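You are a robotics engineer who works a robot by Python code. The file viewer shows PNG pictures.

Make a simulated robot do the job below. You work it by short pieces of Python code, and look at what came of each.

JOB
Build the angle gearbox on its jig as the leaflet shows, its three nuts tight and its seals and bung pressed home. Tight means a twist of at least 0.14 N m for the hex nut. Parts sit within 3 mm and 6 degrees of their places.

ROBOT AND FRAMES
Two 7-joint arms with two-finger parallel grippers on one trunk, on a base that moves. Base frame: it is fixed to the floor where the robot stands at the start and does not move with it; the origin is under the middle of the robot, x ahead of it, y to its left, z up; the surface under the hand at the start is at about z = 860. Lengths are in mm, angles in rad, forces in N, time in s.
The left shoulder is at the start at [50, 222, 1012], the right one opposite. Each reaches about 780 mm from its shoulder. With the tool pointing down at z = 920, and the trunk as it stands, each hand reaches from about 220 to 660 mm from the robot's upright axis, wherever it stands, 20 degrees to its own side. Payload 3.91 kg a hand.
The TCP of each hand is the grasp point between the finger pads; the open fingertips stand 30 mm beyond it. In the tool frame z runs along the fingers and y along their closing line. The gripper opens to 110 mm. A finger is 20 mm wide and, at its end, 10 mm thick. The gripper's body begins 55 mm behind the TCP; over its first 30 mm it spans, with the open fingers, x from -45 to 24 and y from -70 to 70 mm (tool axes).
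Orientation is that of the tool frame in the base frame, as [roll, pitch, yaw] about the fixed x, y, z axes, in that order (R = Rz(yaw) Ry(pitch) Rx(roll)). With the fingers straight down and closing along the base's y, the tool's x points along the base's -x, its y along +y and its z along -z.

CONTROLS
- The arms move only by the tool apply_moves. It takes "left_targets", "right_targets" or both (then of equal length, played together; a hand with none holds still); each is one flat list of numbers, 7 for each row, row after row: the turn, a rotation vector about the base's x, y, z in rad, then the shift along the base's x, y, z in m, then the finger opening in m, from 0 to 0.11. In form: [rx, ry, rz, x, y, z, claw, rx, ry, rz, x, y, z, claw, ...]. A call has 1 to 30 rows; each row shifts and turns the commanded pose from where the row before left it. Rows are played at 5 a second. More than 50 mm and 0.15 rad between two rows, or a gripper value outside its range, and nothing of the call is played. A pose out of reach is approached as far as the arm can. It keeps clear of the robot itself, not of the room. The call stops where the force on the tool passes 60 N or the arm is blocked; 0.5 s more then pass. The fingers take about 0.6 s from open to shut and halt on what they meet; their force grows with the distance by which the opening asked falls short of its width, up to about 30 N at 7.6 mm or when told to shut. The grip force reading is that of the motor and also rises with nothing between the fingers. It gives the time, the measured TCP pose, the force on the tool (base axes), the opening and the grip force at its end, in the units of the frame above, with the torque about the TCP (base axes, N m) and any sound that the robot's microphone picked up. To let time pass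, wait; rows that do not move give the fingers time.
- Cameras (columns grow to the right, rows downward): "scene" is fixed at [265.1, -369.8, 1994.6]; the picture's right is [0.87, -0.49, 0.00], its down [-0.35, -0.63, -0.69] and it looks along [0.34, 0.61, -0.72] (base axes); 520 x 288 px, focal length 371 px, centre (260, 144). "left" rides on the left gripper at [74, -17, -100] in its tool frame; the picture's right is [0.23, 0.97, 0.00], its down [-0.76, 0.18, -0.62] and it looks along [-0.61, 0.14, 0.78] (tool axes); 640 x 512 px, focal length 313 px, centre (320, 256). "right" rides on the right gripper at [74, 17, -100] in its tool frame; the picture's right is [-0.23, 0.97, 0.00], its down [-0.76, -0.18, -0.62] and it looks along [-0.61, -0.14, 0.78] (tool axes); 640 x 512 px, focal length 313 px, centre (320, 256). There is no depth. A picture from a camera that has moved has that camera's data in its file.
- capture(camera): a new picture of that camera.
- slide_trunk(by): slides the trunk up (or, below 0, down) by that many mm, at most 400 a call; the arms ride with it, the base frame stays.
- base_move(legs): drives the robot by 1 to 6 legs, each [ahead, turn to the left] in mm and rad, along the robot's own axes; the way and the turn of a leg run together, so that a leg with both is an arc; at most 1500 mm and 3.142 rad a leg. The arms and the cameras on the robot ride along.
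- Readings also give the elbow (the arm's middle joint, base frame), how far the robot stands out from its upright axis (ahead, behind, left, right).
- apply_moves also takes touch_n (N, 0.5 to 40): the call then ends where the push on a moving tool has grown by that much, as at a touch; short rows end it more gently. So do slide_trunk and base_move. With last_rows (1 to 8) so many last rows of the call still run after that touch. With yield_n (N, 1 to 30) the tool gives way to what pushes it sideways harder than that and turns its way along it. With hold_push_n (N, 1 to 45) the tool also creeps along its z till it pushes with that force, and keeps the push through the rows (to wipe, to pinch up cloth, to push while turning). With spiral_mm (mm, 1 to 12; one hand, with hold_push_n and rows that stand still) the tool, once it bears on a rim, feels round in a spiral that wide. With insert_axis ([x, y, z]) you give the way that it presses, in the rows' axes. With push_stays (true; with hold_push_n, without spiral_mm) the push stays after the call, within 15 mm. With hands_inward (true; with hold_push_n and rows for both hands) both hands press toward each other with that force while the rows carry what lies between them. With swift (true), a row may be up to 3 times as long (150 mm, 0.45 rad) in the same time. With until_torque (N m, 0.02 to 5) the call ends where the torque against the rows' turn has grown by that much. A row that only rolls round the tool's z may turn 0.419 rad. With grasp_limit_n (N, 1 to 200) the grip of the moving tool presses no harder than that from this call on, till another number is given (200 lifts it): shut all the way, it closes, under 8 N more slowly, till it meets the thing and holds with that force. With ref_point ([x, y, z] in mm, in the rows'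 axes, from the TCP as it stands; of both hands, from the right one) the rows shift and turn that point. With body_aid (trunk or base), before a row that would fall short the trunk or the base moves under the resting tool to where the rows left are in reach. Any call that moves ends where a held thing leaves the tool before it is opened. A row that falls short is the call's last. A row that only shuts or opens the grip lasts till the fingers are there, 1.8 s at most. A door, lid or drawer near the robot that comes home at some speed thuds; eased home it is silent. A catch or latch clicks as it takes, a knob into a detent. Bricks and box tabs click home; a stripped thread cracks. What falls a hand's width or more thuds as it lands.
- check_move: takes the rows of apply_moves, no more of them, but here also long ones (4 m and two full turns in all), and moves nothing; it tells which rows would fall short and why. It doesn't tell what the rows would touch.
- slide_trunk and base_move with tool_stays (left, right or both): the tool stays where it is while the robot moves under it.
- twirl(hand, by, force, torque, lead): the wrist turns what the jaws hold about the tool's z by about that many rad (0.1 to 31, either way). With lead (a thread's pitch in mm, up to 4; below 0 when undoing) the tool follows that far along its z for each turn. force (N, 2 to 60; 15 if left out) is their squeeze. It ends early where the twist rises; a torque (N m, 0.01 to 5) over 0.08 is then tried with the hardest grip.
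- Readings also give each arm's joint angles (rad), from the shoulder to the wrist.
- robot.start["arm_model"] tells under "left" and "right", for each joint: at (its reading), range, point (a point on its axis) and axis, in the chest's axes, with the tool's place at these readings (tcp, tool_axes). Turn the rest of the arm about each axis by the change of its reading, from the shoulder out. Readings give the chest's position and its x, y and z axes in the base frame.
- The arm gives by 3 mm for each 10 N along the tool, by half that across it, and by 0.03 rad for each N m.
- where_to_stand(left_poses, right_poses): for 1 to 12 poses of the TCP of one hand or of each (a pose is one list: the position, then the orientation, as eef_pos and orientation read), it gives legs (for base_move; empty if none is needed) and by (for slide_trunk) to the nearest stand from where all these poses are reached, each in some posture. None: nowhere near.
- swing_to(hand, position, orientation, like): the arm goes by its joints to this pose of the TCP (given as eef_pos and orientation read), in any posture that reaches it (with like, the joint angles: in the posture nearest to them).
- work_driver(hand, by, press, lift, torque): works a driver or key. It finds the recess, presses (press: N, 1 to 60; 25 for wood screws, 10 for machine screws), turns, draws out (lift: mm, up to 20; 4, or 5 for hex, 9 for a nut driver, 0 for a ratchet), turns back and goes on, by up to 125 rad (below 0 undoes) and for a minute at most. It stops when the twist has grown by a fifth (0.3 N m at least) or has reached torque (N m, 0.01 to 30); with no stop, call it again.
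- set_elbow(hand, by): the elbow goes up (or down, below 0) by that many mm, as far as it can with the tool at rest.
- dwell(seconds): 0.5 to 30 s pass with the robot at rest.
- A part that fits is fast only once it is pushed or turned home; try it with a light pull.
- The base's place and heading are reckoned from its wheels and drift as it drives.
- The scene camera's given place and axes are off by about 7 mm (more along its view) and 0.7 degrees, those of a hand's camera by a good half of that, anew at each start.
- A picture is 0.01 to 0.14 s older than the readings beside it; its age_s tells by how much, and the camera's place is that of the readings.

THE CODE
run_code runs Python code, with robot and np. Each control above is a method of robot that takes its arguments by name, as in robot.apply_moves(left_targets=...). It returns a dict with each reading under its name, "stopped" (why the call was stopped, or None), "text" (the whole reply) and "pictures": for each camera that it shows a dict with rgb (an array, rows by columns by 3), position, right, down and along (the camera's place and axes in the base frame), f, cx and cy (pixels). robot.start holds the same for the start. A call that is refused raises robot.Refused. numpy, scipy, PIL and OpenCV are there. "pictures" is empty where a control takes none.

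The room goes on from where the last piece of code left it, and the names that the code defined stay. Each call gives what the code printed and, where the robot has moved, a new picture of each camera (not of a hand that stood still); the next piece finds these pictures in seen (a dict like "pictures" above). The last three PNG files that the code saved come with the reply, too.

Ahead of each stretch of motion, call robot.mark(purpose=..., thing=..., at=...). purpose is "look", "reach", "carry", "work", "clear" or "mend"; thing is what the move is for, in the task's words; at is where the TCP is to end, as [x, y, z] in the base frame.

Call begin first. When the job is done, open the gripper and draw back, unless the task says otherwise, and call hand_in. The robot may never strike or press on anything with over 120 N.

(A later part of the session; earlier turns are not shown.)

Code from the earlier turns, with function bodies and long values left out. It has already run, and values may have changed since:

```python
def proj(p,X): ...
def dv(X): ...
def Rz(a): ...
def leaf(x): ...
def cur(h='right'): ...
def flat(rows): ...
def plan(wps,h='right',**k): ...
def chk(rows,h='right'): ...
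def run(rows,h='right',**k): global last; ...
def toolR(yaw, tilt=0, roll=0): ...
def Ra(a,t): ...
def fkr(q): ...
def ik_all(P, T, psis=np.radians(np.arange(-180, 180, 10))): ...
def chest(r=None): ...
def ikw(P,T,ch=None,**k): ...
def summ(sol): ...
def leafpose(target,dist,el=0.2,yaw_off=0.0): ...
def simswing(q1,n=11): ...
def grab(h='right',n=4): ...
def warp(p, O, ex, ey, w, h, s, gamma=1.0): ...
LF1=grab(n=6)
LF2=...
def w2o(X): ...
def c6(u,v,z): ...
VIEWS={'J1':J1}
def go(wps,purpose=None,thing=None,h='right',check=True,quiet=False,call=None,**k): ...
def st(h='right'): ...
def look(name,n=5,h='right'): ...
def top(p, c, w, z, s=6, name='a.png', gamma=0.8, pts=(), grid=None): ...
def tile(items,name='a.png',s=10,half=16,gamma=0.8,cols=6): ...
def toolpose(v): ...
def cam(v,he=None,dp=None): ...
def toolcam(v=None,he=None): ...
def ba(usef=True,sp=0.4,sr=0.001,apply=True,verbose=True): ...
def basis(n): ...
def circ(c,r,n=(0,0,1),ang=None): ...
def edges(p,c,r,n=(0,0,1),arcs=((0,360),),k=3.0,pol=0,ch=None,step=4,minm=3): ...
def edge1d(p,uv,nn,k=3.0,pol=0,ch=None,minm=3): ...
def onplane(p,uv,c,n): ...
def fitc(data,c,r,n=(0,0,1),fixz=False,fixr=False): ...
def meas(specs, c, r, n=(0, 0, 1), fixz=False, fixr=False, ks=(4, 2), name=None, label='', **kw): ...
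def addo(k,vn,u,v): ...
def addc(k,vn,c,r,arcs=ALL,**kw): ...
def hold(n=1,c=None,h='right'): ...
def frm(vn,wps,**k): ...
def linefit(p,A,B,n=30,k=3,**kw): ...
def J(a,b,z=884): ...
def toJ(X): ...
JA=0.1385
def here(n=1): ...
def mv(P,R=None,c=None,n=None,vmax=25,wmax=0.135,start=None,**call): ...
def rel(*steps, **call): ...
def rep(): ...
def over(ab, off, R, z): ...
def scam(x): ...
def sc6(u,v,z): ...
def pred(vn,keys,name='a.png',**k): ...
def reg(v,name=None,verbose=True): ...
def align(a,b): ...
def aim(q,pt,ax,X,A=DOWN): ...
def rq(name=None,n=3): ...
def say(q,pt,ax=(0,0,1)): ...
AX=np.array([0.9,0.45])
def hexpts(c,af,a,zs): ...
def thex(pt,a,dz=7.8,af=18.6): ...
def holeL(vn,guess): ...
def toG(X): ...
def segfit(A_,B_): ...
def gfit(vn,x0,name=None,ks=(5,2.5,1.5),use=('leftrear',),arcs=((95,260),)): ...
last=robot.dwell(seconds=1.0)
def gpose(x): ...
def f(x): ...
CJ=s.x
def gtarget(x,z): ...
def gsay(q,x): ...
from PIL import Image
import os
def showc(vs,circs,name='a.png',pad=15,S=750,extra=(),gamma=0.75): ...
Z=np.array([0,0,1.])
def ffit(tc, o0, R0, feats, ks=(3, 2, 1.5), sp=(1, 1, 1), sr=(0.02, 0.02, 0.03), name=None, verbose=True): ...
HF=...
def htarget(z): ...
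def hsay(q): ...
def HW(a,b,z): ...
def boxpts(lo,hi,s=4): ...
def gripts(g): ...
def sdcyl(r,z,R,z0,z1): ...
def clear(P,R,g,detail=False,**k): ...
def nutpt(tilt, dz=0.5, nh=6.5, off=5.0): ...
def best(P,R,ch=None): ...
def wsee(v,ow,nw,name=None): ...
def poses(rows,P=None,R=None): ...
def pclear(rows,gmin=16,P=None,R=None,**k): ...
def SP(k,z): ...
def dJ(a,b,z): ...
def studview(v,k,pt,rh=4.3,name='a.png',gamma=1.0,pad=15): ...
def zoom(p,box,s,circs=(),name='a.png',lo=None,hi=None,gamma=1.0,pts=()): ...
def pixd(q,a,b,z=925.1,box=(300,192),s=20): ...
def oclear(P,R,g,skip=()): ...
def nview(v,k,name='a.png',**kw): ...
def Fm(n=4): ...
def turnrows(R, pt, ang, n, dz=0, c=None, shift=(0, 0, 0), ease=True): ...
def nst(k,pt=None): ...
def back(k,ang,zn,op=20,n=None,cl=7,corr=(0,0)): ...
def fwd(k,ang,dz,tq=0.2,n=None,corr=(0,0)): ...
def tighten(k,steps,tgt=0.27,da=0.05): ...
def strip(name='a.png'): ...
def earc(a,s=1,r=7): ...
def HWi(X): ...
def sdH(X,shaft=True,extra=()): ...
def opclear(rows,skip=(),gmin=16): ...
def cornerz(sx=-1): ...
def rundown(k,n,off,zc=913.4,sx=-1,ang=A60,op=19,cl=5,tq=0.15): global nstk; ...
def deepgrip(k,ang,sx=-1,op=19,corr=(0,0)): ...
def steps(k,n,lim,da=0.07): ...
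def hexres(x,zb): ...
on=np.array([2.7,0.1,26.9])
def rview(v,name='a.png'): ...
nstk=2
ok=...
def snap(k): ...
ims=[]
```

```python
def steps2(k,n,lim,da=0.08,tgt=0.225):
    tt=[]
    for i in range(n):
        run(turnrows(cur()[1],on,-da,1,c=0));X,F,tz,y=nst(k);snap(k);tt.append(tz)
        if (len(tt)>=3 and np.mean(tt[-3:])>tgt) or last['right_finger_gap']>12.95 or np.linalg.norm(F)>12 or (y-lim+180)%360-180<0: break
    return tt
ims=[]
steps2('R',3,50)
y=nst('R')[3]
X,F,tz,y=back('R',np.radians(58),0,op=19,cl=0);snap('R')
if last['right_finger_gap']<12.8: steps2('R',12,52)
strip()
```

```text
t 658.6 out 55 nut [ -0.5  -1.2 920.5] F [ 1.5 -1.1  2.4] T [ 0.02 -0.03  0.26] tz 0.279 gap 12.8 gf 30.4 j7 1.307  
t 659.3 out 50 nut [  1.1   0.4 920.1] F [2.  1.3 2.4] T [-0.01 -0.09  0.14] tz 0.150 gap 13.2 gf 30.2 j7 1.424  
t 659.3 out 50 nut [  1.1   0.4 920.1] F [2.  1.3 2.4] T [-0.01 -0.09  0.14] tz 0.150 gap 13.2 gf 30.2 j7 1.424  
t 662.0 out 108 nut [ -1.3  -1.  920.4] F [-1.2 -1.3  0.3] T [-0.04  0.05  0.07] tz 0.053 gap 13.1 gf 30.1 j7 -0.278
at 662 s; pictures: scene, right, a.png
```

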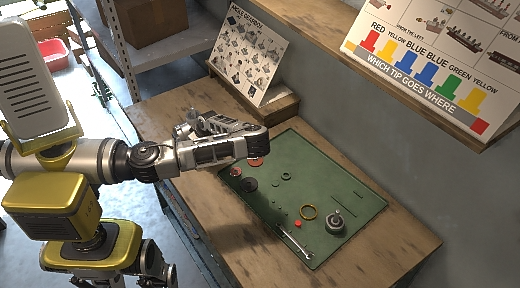

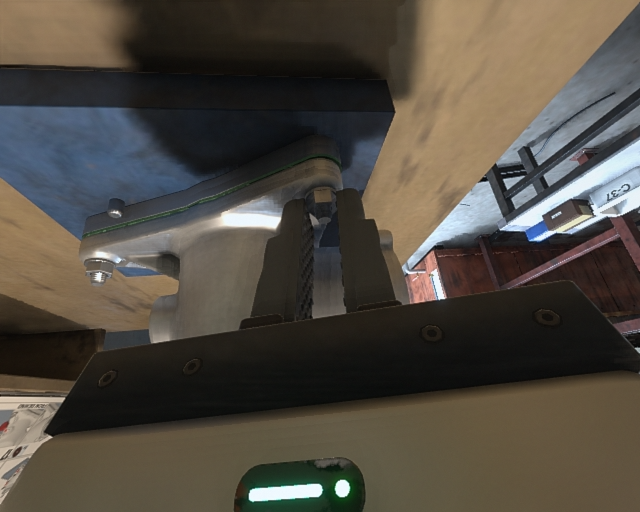

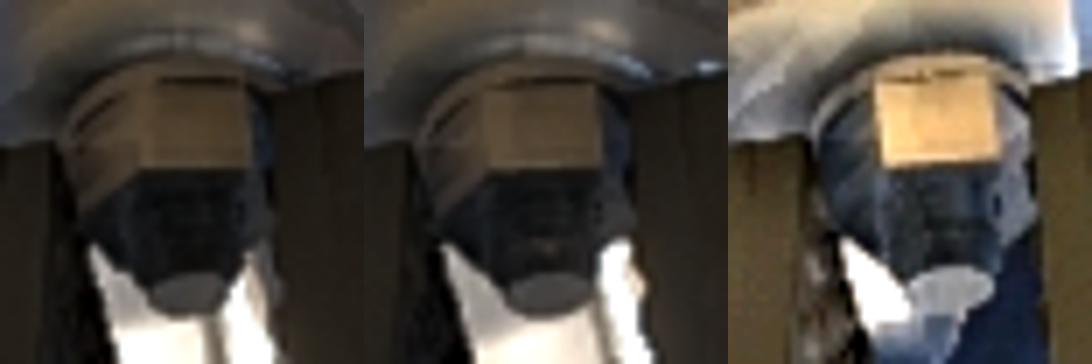

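```python
RB=np.array([628,497,875.3]);GS=np.array([643.7,416.8,873.8]);OS=np.array([718.6,514.3,872.])
showc(['T1','H5','H6','W5','W8','N17'],[(RB,21),(RB,8.5),(RB-Z*12,21)],'a.png',S=600,pad=10)
showc(['T1','H6','W1','W2','N35','N38'],[(GS,31),(GS,8.5),(GS-Z*10.5,31)],'b.png',S=600,pad=10)
showc(['T1','H5','H6','W5','W8','M1'],[(OS,31),(OS,8),(OS-Z*8.7,31)],'c.png',S=600,pad=10)
```

```text
at 662 s; pictures: a.png, b.png, c.png
```

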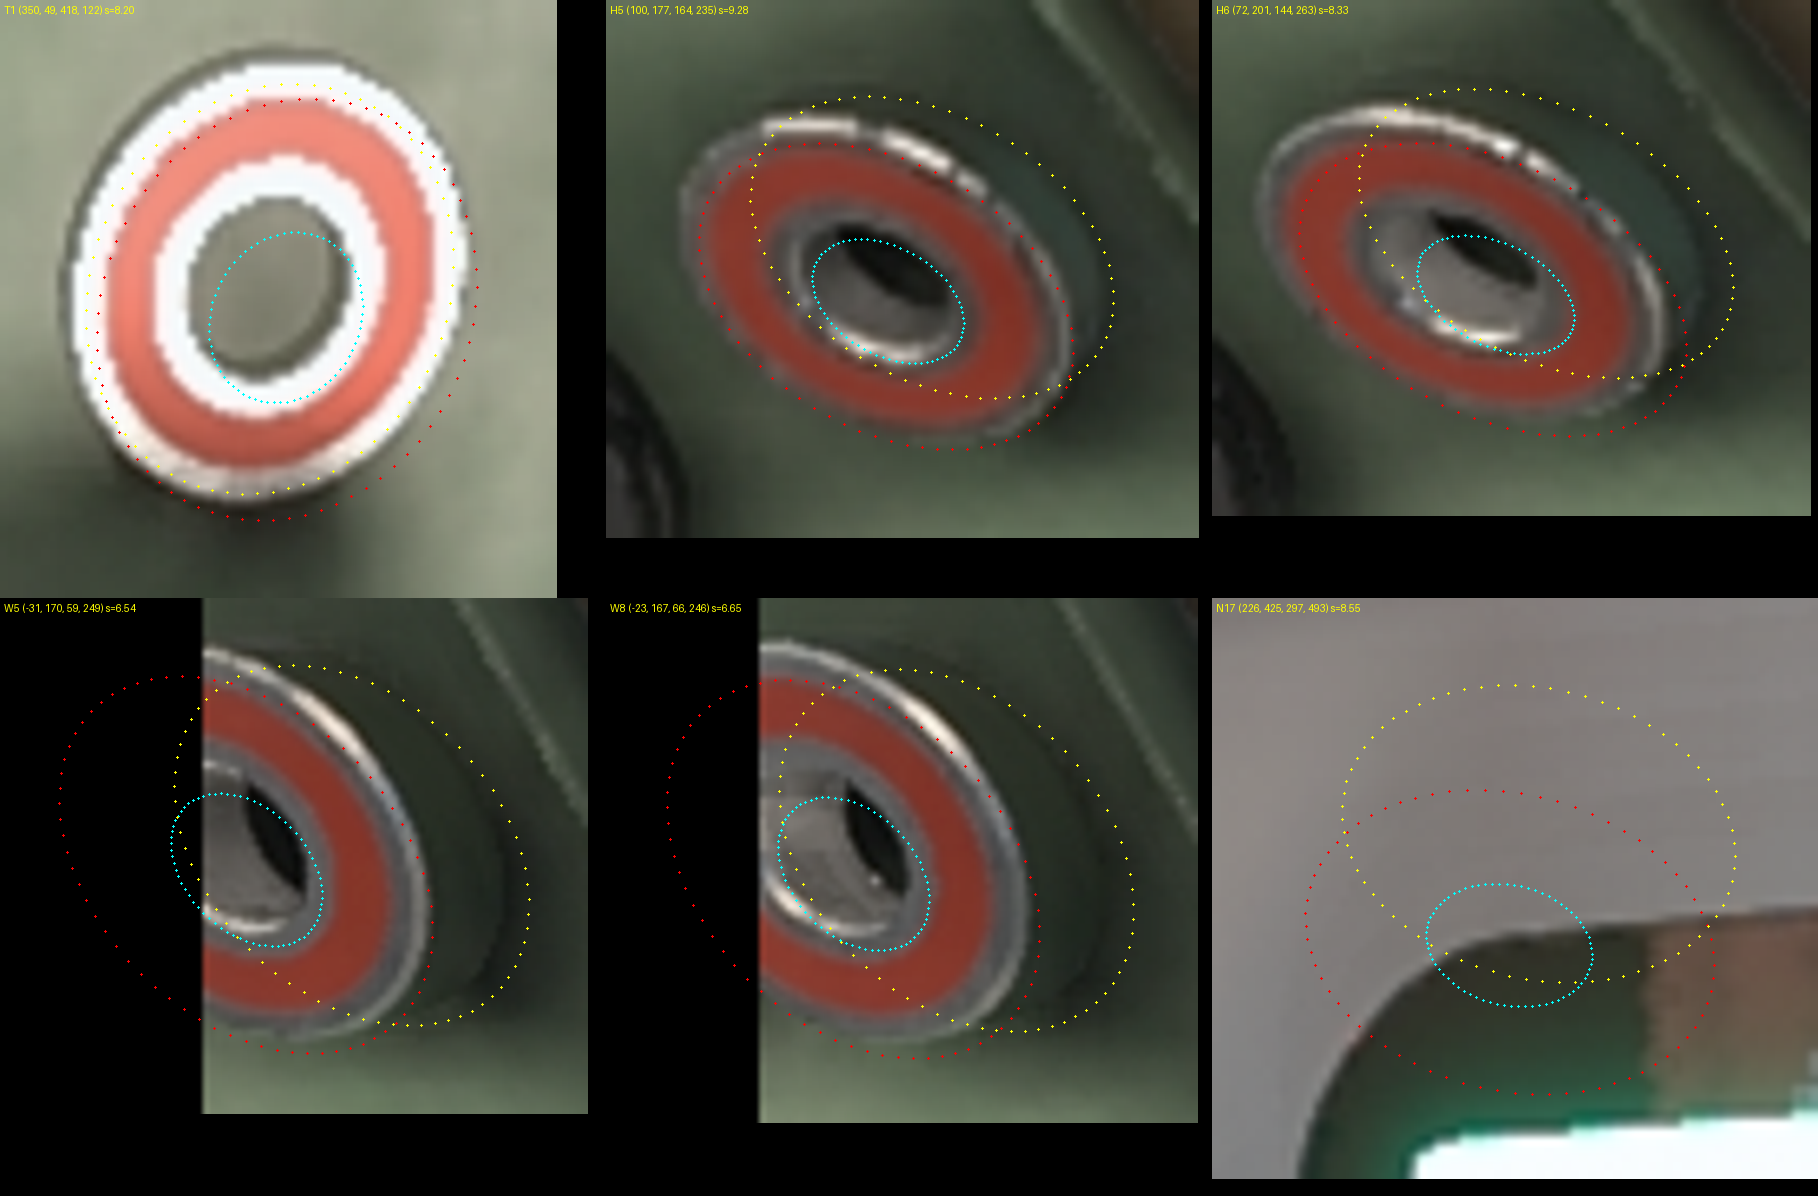

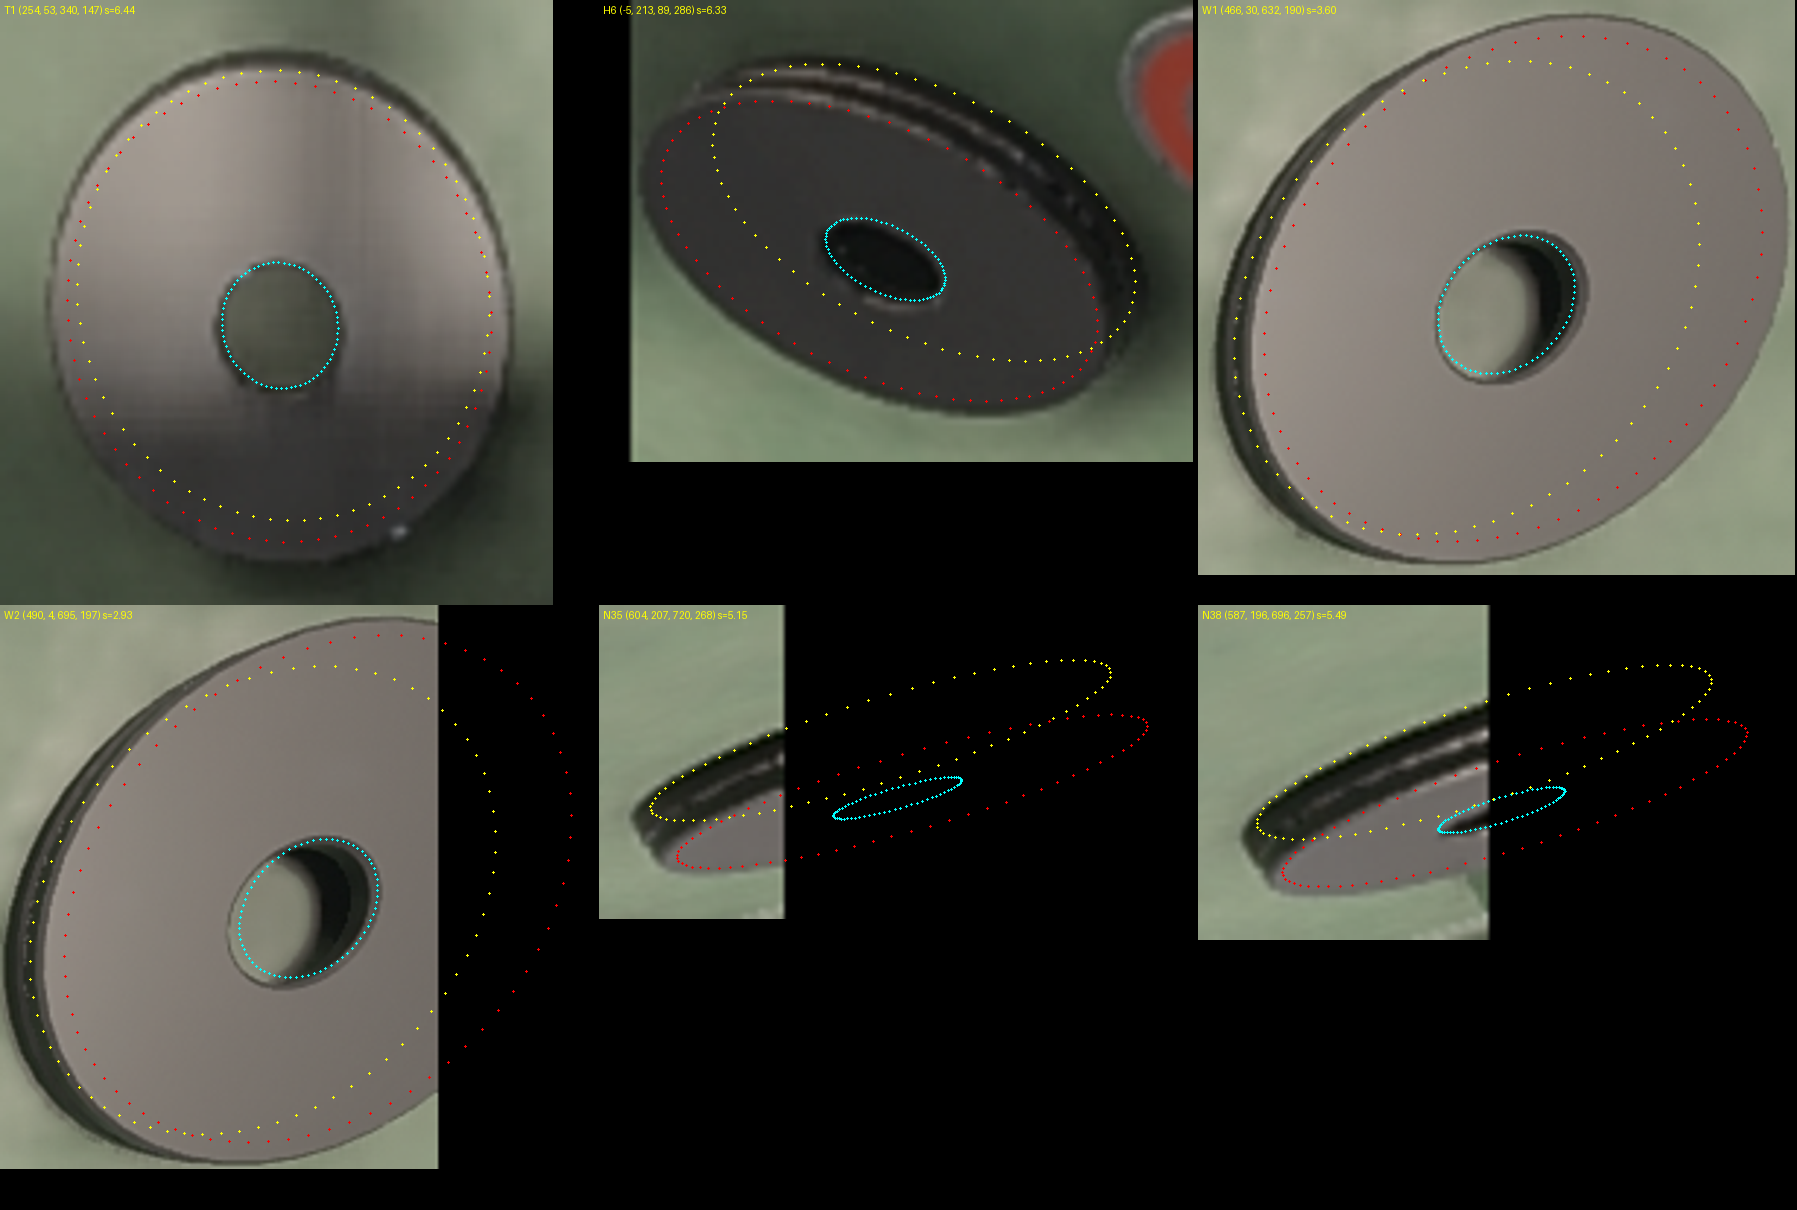

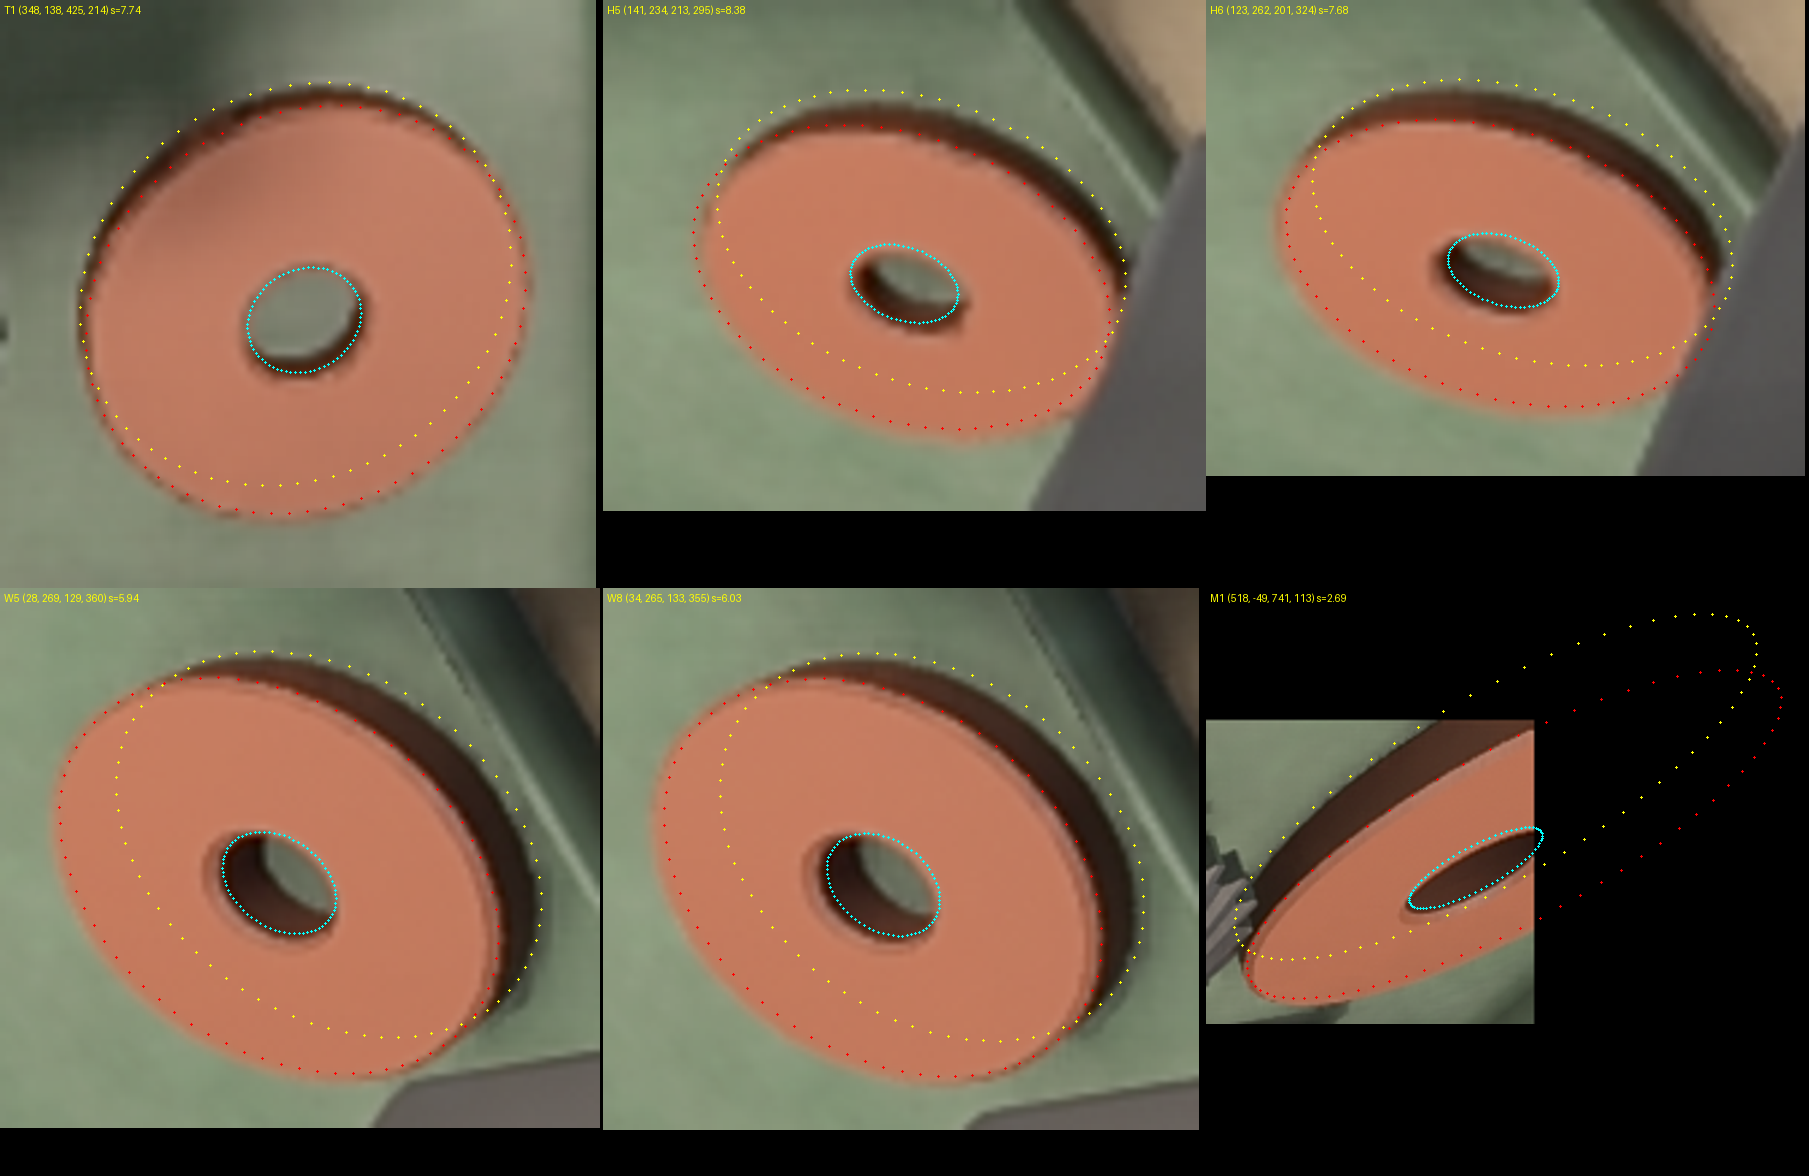

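```python
RB,r=meas([('T1',((0,360),)),('H5',((0,360),)),('H6',((0,360),)),('H7',((0,360),))],np.array([625.5,495,875.3]),17.7,ks=(4,2,1.5),label='red ring outer',ch=[1,-1,0],pol=-1)
meas([('T1',((0,360),))],RB,21.5,fixz=True,ks=(2,1.5),label='bearing OD',pol=-1);meas([('T1',((0,360),))],RB,9,fixz=True,ks=(2,1.5),label='bearing bore',pol=1)
GS,r=meas([('T1',((-80,80),)),('W1',((-20,200),)),('W4',((-20,200),)),('H6',((-130,20),))],GS,33.5,ks=(4,2,1.5),label='grey OD')
meas([('W1',((0,360),)),('W4',((0,360),)),('W2',((0,360),))],GS,9.2,fixz=True,ks=(2,1.5),label='grey bore')
OS,r=meas([('T1',((0,360),)),('W5',((0,360),)),('W8',((0,360),)),('W7',((0,360),))],OS,31.5,ks=(3,2,1.5),label='orange OD',ch=[1,-1,0],pol=-1)
meas([('T1',((0,360),)),('W5',((0,360),)),('W8',((0,360),))],OS,8.3,fixz=True,ks=(2,1.5),label='orange bore',ch=[1,-1,0],pol=1)
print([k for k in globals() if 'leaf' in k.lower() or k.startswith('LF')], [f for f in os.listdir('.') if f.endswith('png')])
for v in VIEWS:
    p=cam(v);X=np.array([880,760,1050.]);d=X-p['position']
    if d@p['along']>0:
        uv=proj(p,X)
        if -50<uv[0]<690 and -50<uv[1]<400: print(v,uv.round(),round(np.linalg.norm(d)),end=' | ')
```

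```text
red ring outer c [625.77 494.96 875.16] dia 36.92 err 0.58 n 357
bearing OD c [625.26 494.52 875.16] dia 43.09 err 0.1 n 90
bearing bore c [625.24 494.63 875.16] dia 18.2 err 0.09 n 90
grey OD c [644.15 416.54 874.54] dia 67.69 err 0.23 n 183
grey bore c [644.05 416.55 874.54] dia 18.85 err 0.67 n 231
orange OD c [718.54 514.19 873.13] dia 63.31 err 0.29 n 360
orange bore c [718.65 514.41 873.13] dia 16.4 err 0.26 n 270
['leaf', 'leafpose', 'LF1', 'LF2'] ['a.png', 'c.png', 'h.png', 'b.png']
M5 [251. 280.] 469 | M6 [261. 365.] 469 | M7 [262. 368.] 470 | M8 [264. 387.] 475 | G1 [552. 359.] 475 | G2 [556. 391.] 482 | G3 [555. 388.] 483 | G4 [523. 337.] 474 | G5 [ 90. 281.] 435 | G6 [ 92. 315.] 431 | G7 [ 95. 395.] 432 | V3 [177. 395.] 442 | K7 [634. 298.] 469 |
at 662 s; pictures: none, as the robot has not moved
```

```python
for i,p in enumerate((LF1,LF2)):
    Image.fromarray(p['rgb']).rotate(180).resize((1920,1536),Image.LANCZOS).save('ab'[i]+'.png')
```

```text
at 662 s; pictures: a.png, b.png
```

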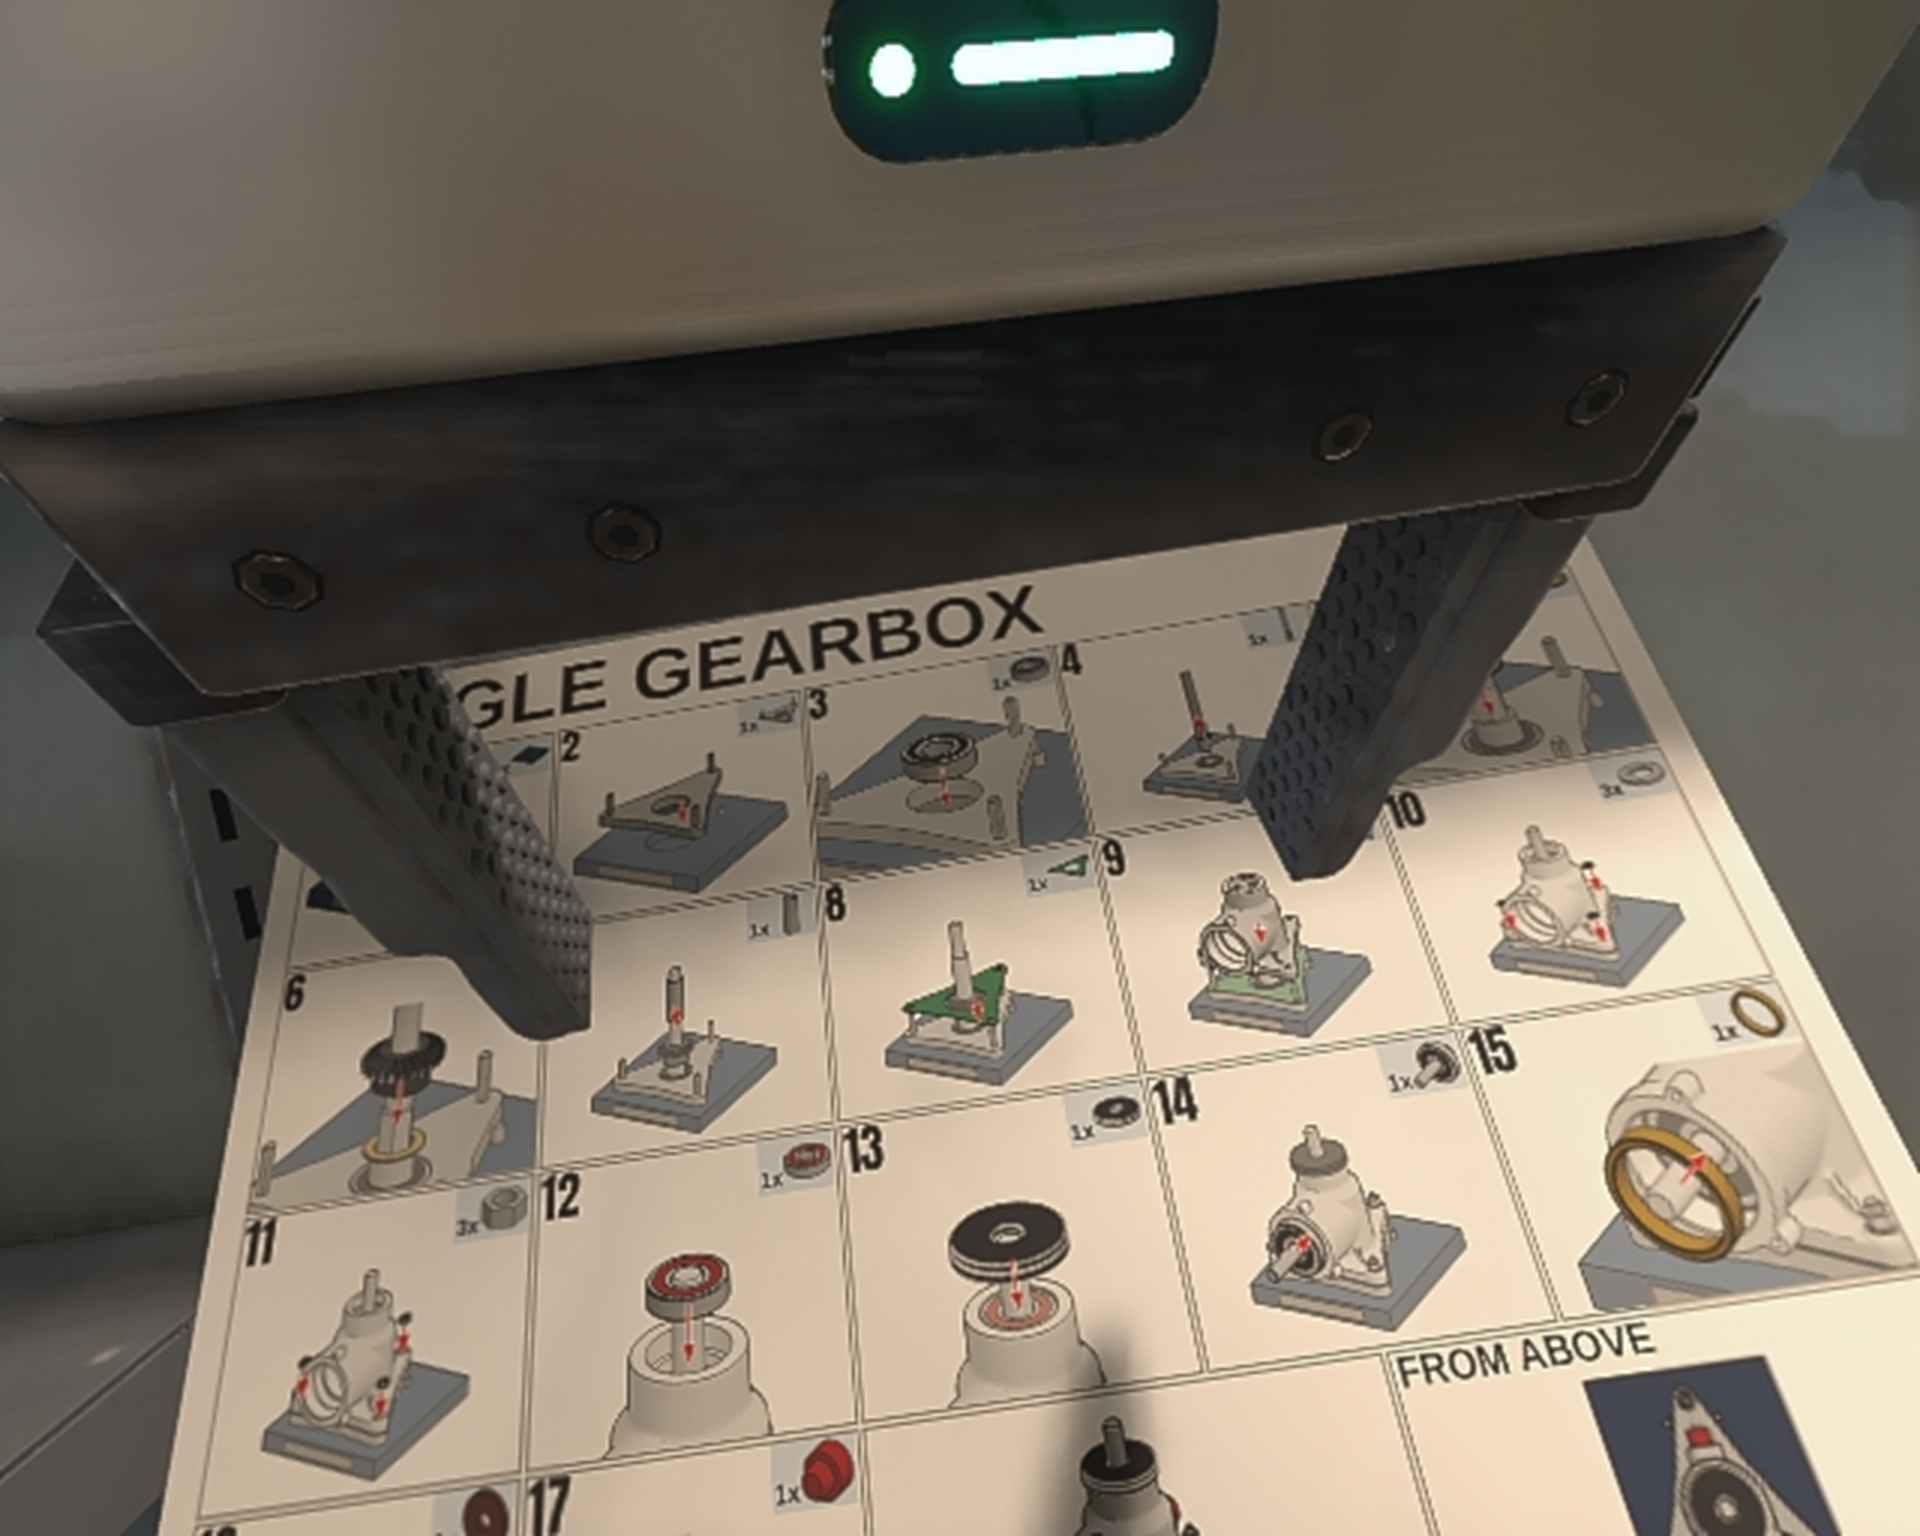

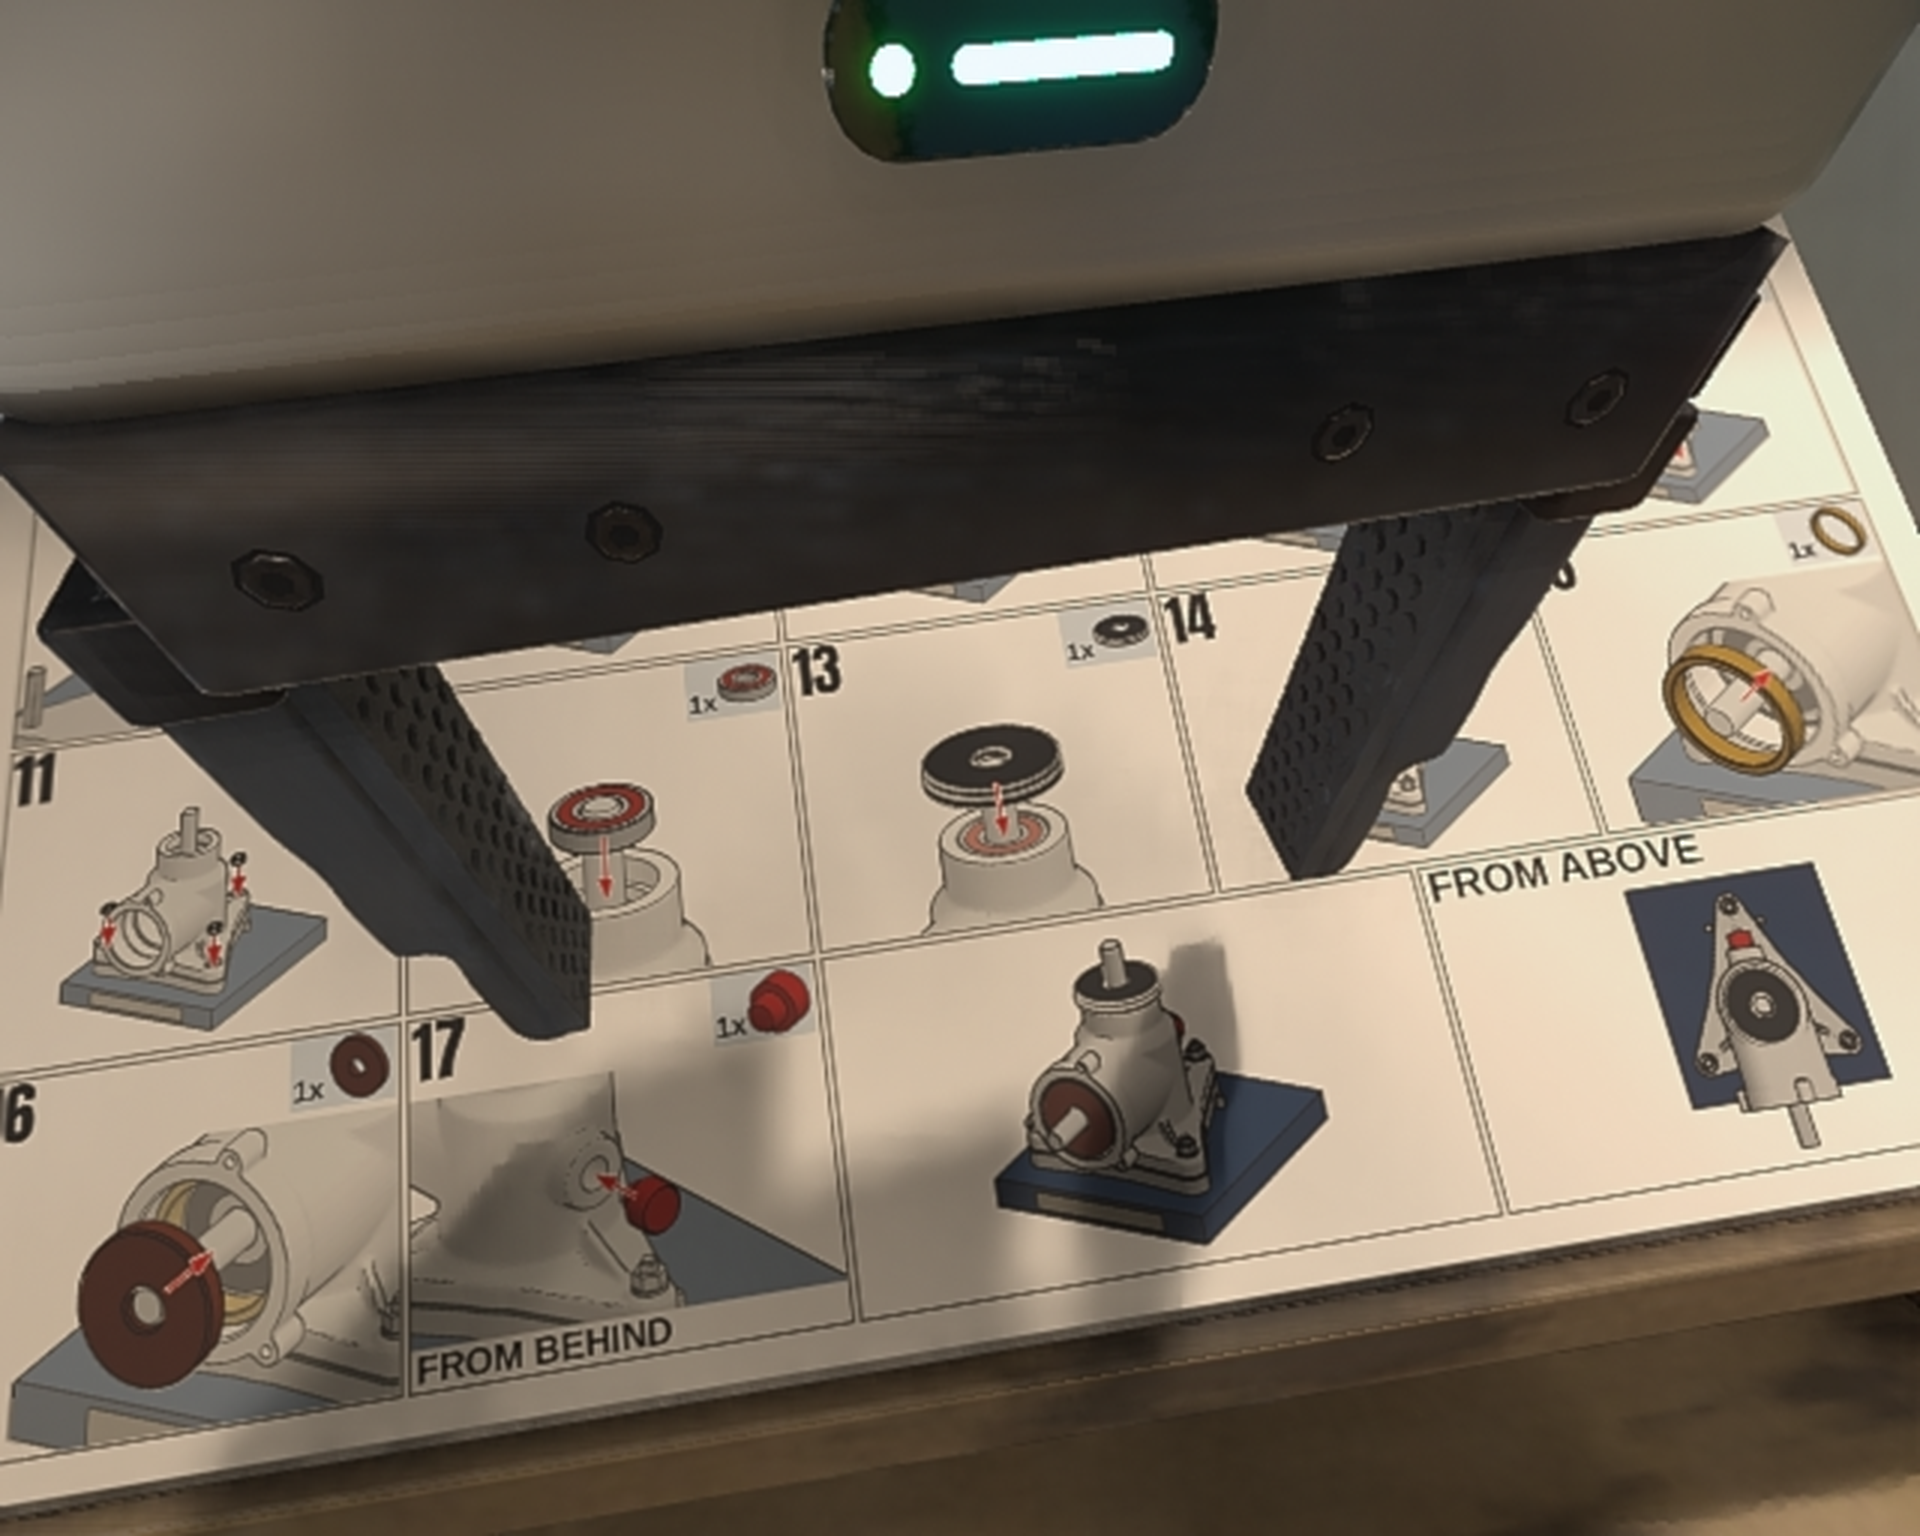

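```python
RB=np.array([625.3,494.6,875.2])
top(cam('T1'),(660,470),(220,240),875,6,'a.png',0.8,grid=10)
oJ,RJ=ffit(cam('H6'),J(CJ[0],CJ[1],897.4),Rz(JA),[HF[0][:3]+(((25,335),),0,4),HF[1][:3]+(((30,330),),0,6)],sr=(0.003,0.003,0.003));print(toJ(oJ))
c,r=meas([('H6',((0,360),))],J(AX[0],AX[1],1056.5),7.5,fixz=True,ks=(4,2),label='shaft top',name='b.png');print(toJ(c),toJ(c)-toJ(oJ))
oJ,RJ=ffit(cam('H7'),J(CJ[0],CJ[1],897.4),Rz(JA),[HF[0][:3]+(((25,335),),0,4),HF[1][:3]+(((30,330),),0,6)],sr=(0.003,0.003,0.003));print(toJ(oJ))
c,r=meas([('H7',((0,360),))],J(AX[0],AX[1]+1.5,1056.5),7.5,fixz=True,ks=(4,2),label='shaft top');print(toJ(c),toJ(c)-toJ(oJ))
```

```text
fit d [-0.6  -0.52 -0.12] deg [ 0.04  0.04 -0.  ] err 0.25 [[73, 47]]
[  0.176   0.18  897.28 ]
shaft top c [ 549.84  716.78 1056.5 ] dia 14.16 err 0.24 n 90
[   0.336   -0.662 1056.5  ] [  0.16   -0.842 159.22 ]
fit d [0.46 1.62 0.47] deg [ 0.01  0.08 -0.  ] err 0.29 [[77, 49]]
[  1.521   2.155 897.866]
shaft top c [ 551.77  718.66 1056.5 ] dia 14.42 err 0.14 n 54
[   2.514    0.937 1056.5  ] [  0.993  -1.218 158.634]
at 662 s; pictures: a.png, b.png
```

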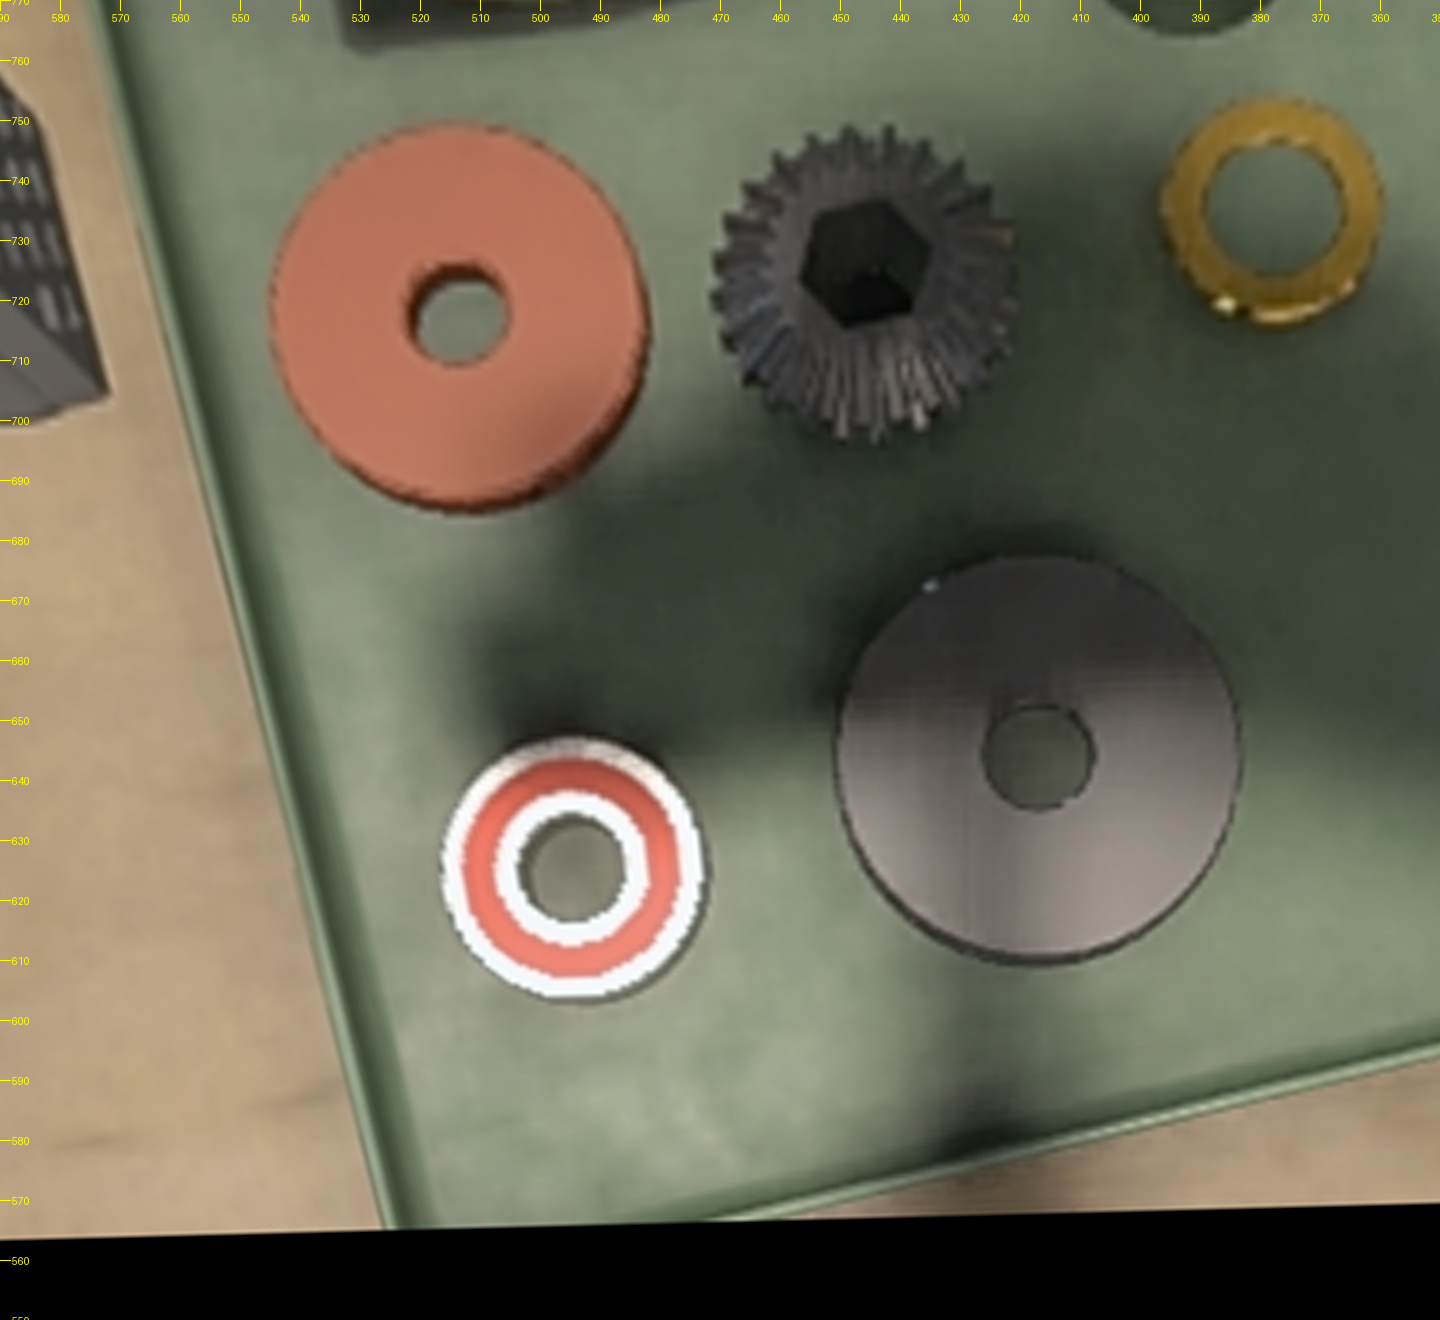

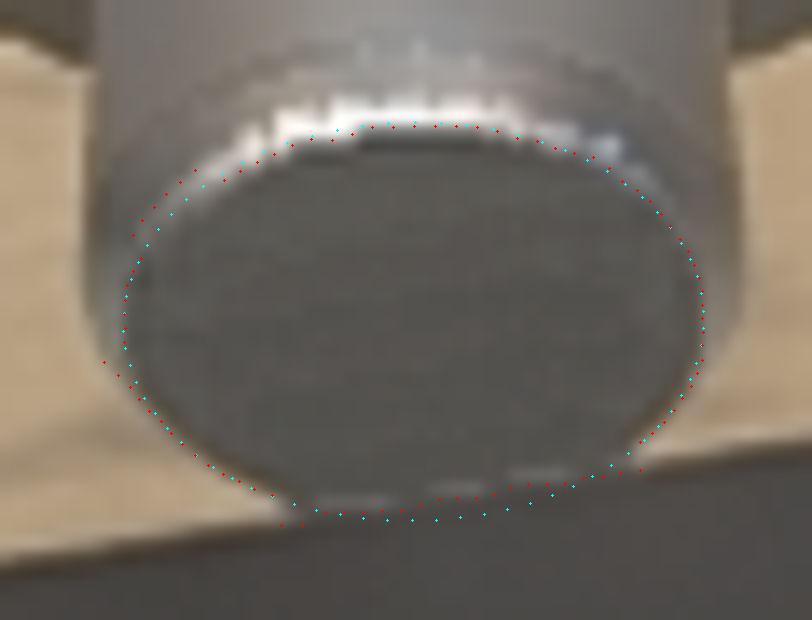

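```python
robot.mark(purpose='clear',thing='right nut',at=[float(x) for x in cur()[0]+Z*20])
q=rel((0,0,0,21),(0,-1,6,21),(3,-7,12,21))
q=rview('N45','b.png')
RV=toolR(np.radians(95),0)
P0,R0=cur()
G=RB+Z*(30-9)
w=[(P0+[20,-45,20],R0,30),(G+[-10,10,65],RV,54),(G+[0,0,28],RV,54)]
assert pclear(plan(w))>6
go(w,'reach','red bearing')
look('R1');q=cam('R1')
RB2,_=meas([('R1',((0,360),))],RB,18.3,fixz=True,ks=(3,1.5),label='red ring outer',ch=[1,-1,0],pol=-1,name='a.png')
```

```text
now [526.39 631.16 963.2 ] J [-34.7  -82.22 963.2 ] z [-0.202  0.429 -0.88 ] F [0.8, -0.3, -0.3] T [0.01, 0.01, 0.0] gap 21.7 gf 0.0 None
[  1.13  -8.63 938.24] corner 932.0
clearance {'fing': (24.6, 0), 'body': (38.6, 0), 'wrist': (110.3, 0), 'cam': (142.0, 0)}
8 rows: every row is in reach
stop: None t 665.5 P [626.7, 495.2, 923.4] z [-0.    -0.003 -1.   ] y [-0.996 -0.087  0.001] F [-0.1, 0.1, 0.4] T [-0.01, 0.02, 0.01] gap 54.3 gf 0.1 
   q [1.599, 1.566, -2.002, 1.967, 1.408, -1.204, -0.155] elb [590.0, 227.4, 1222.3] chest z 1228.3
   > right joints allow a turn about the tool's z of: [3.142, -2.793]
red ring outer c [625.5  494.58 875.2 ] dia 36.87 err 0.09 n 90
at 666 s; pictures: scene, right, b.png, a.png
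```

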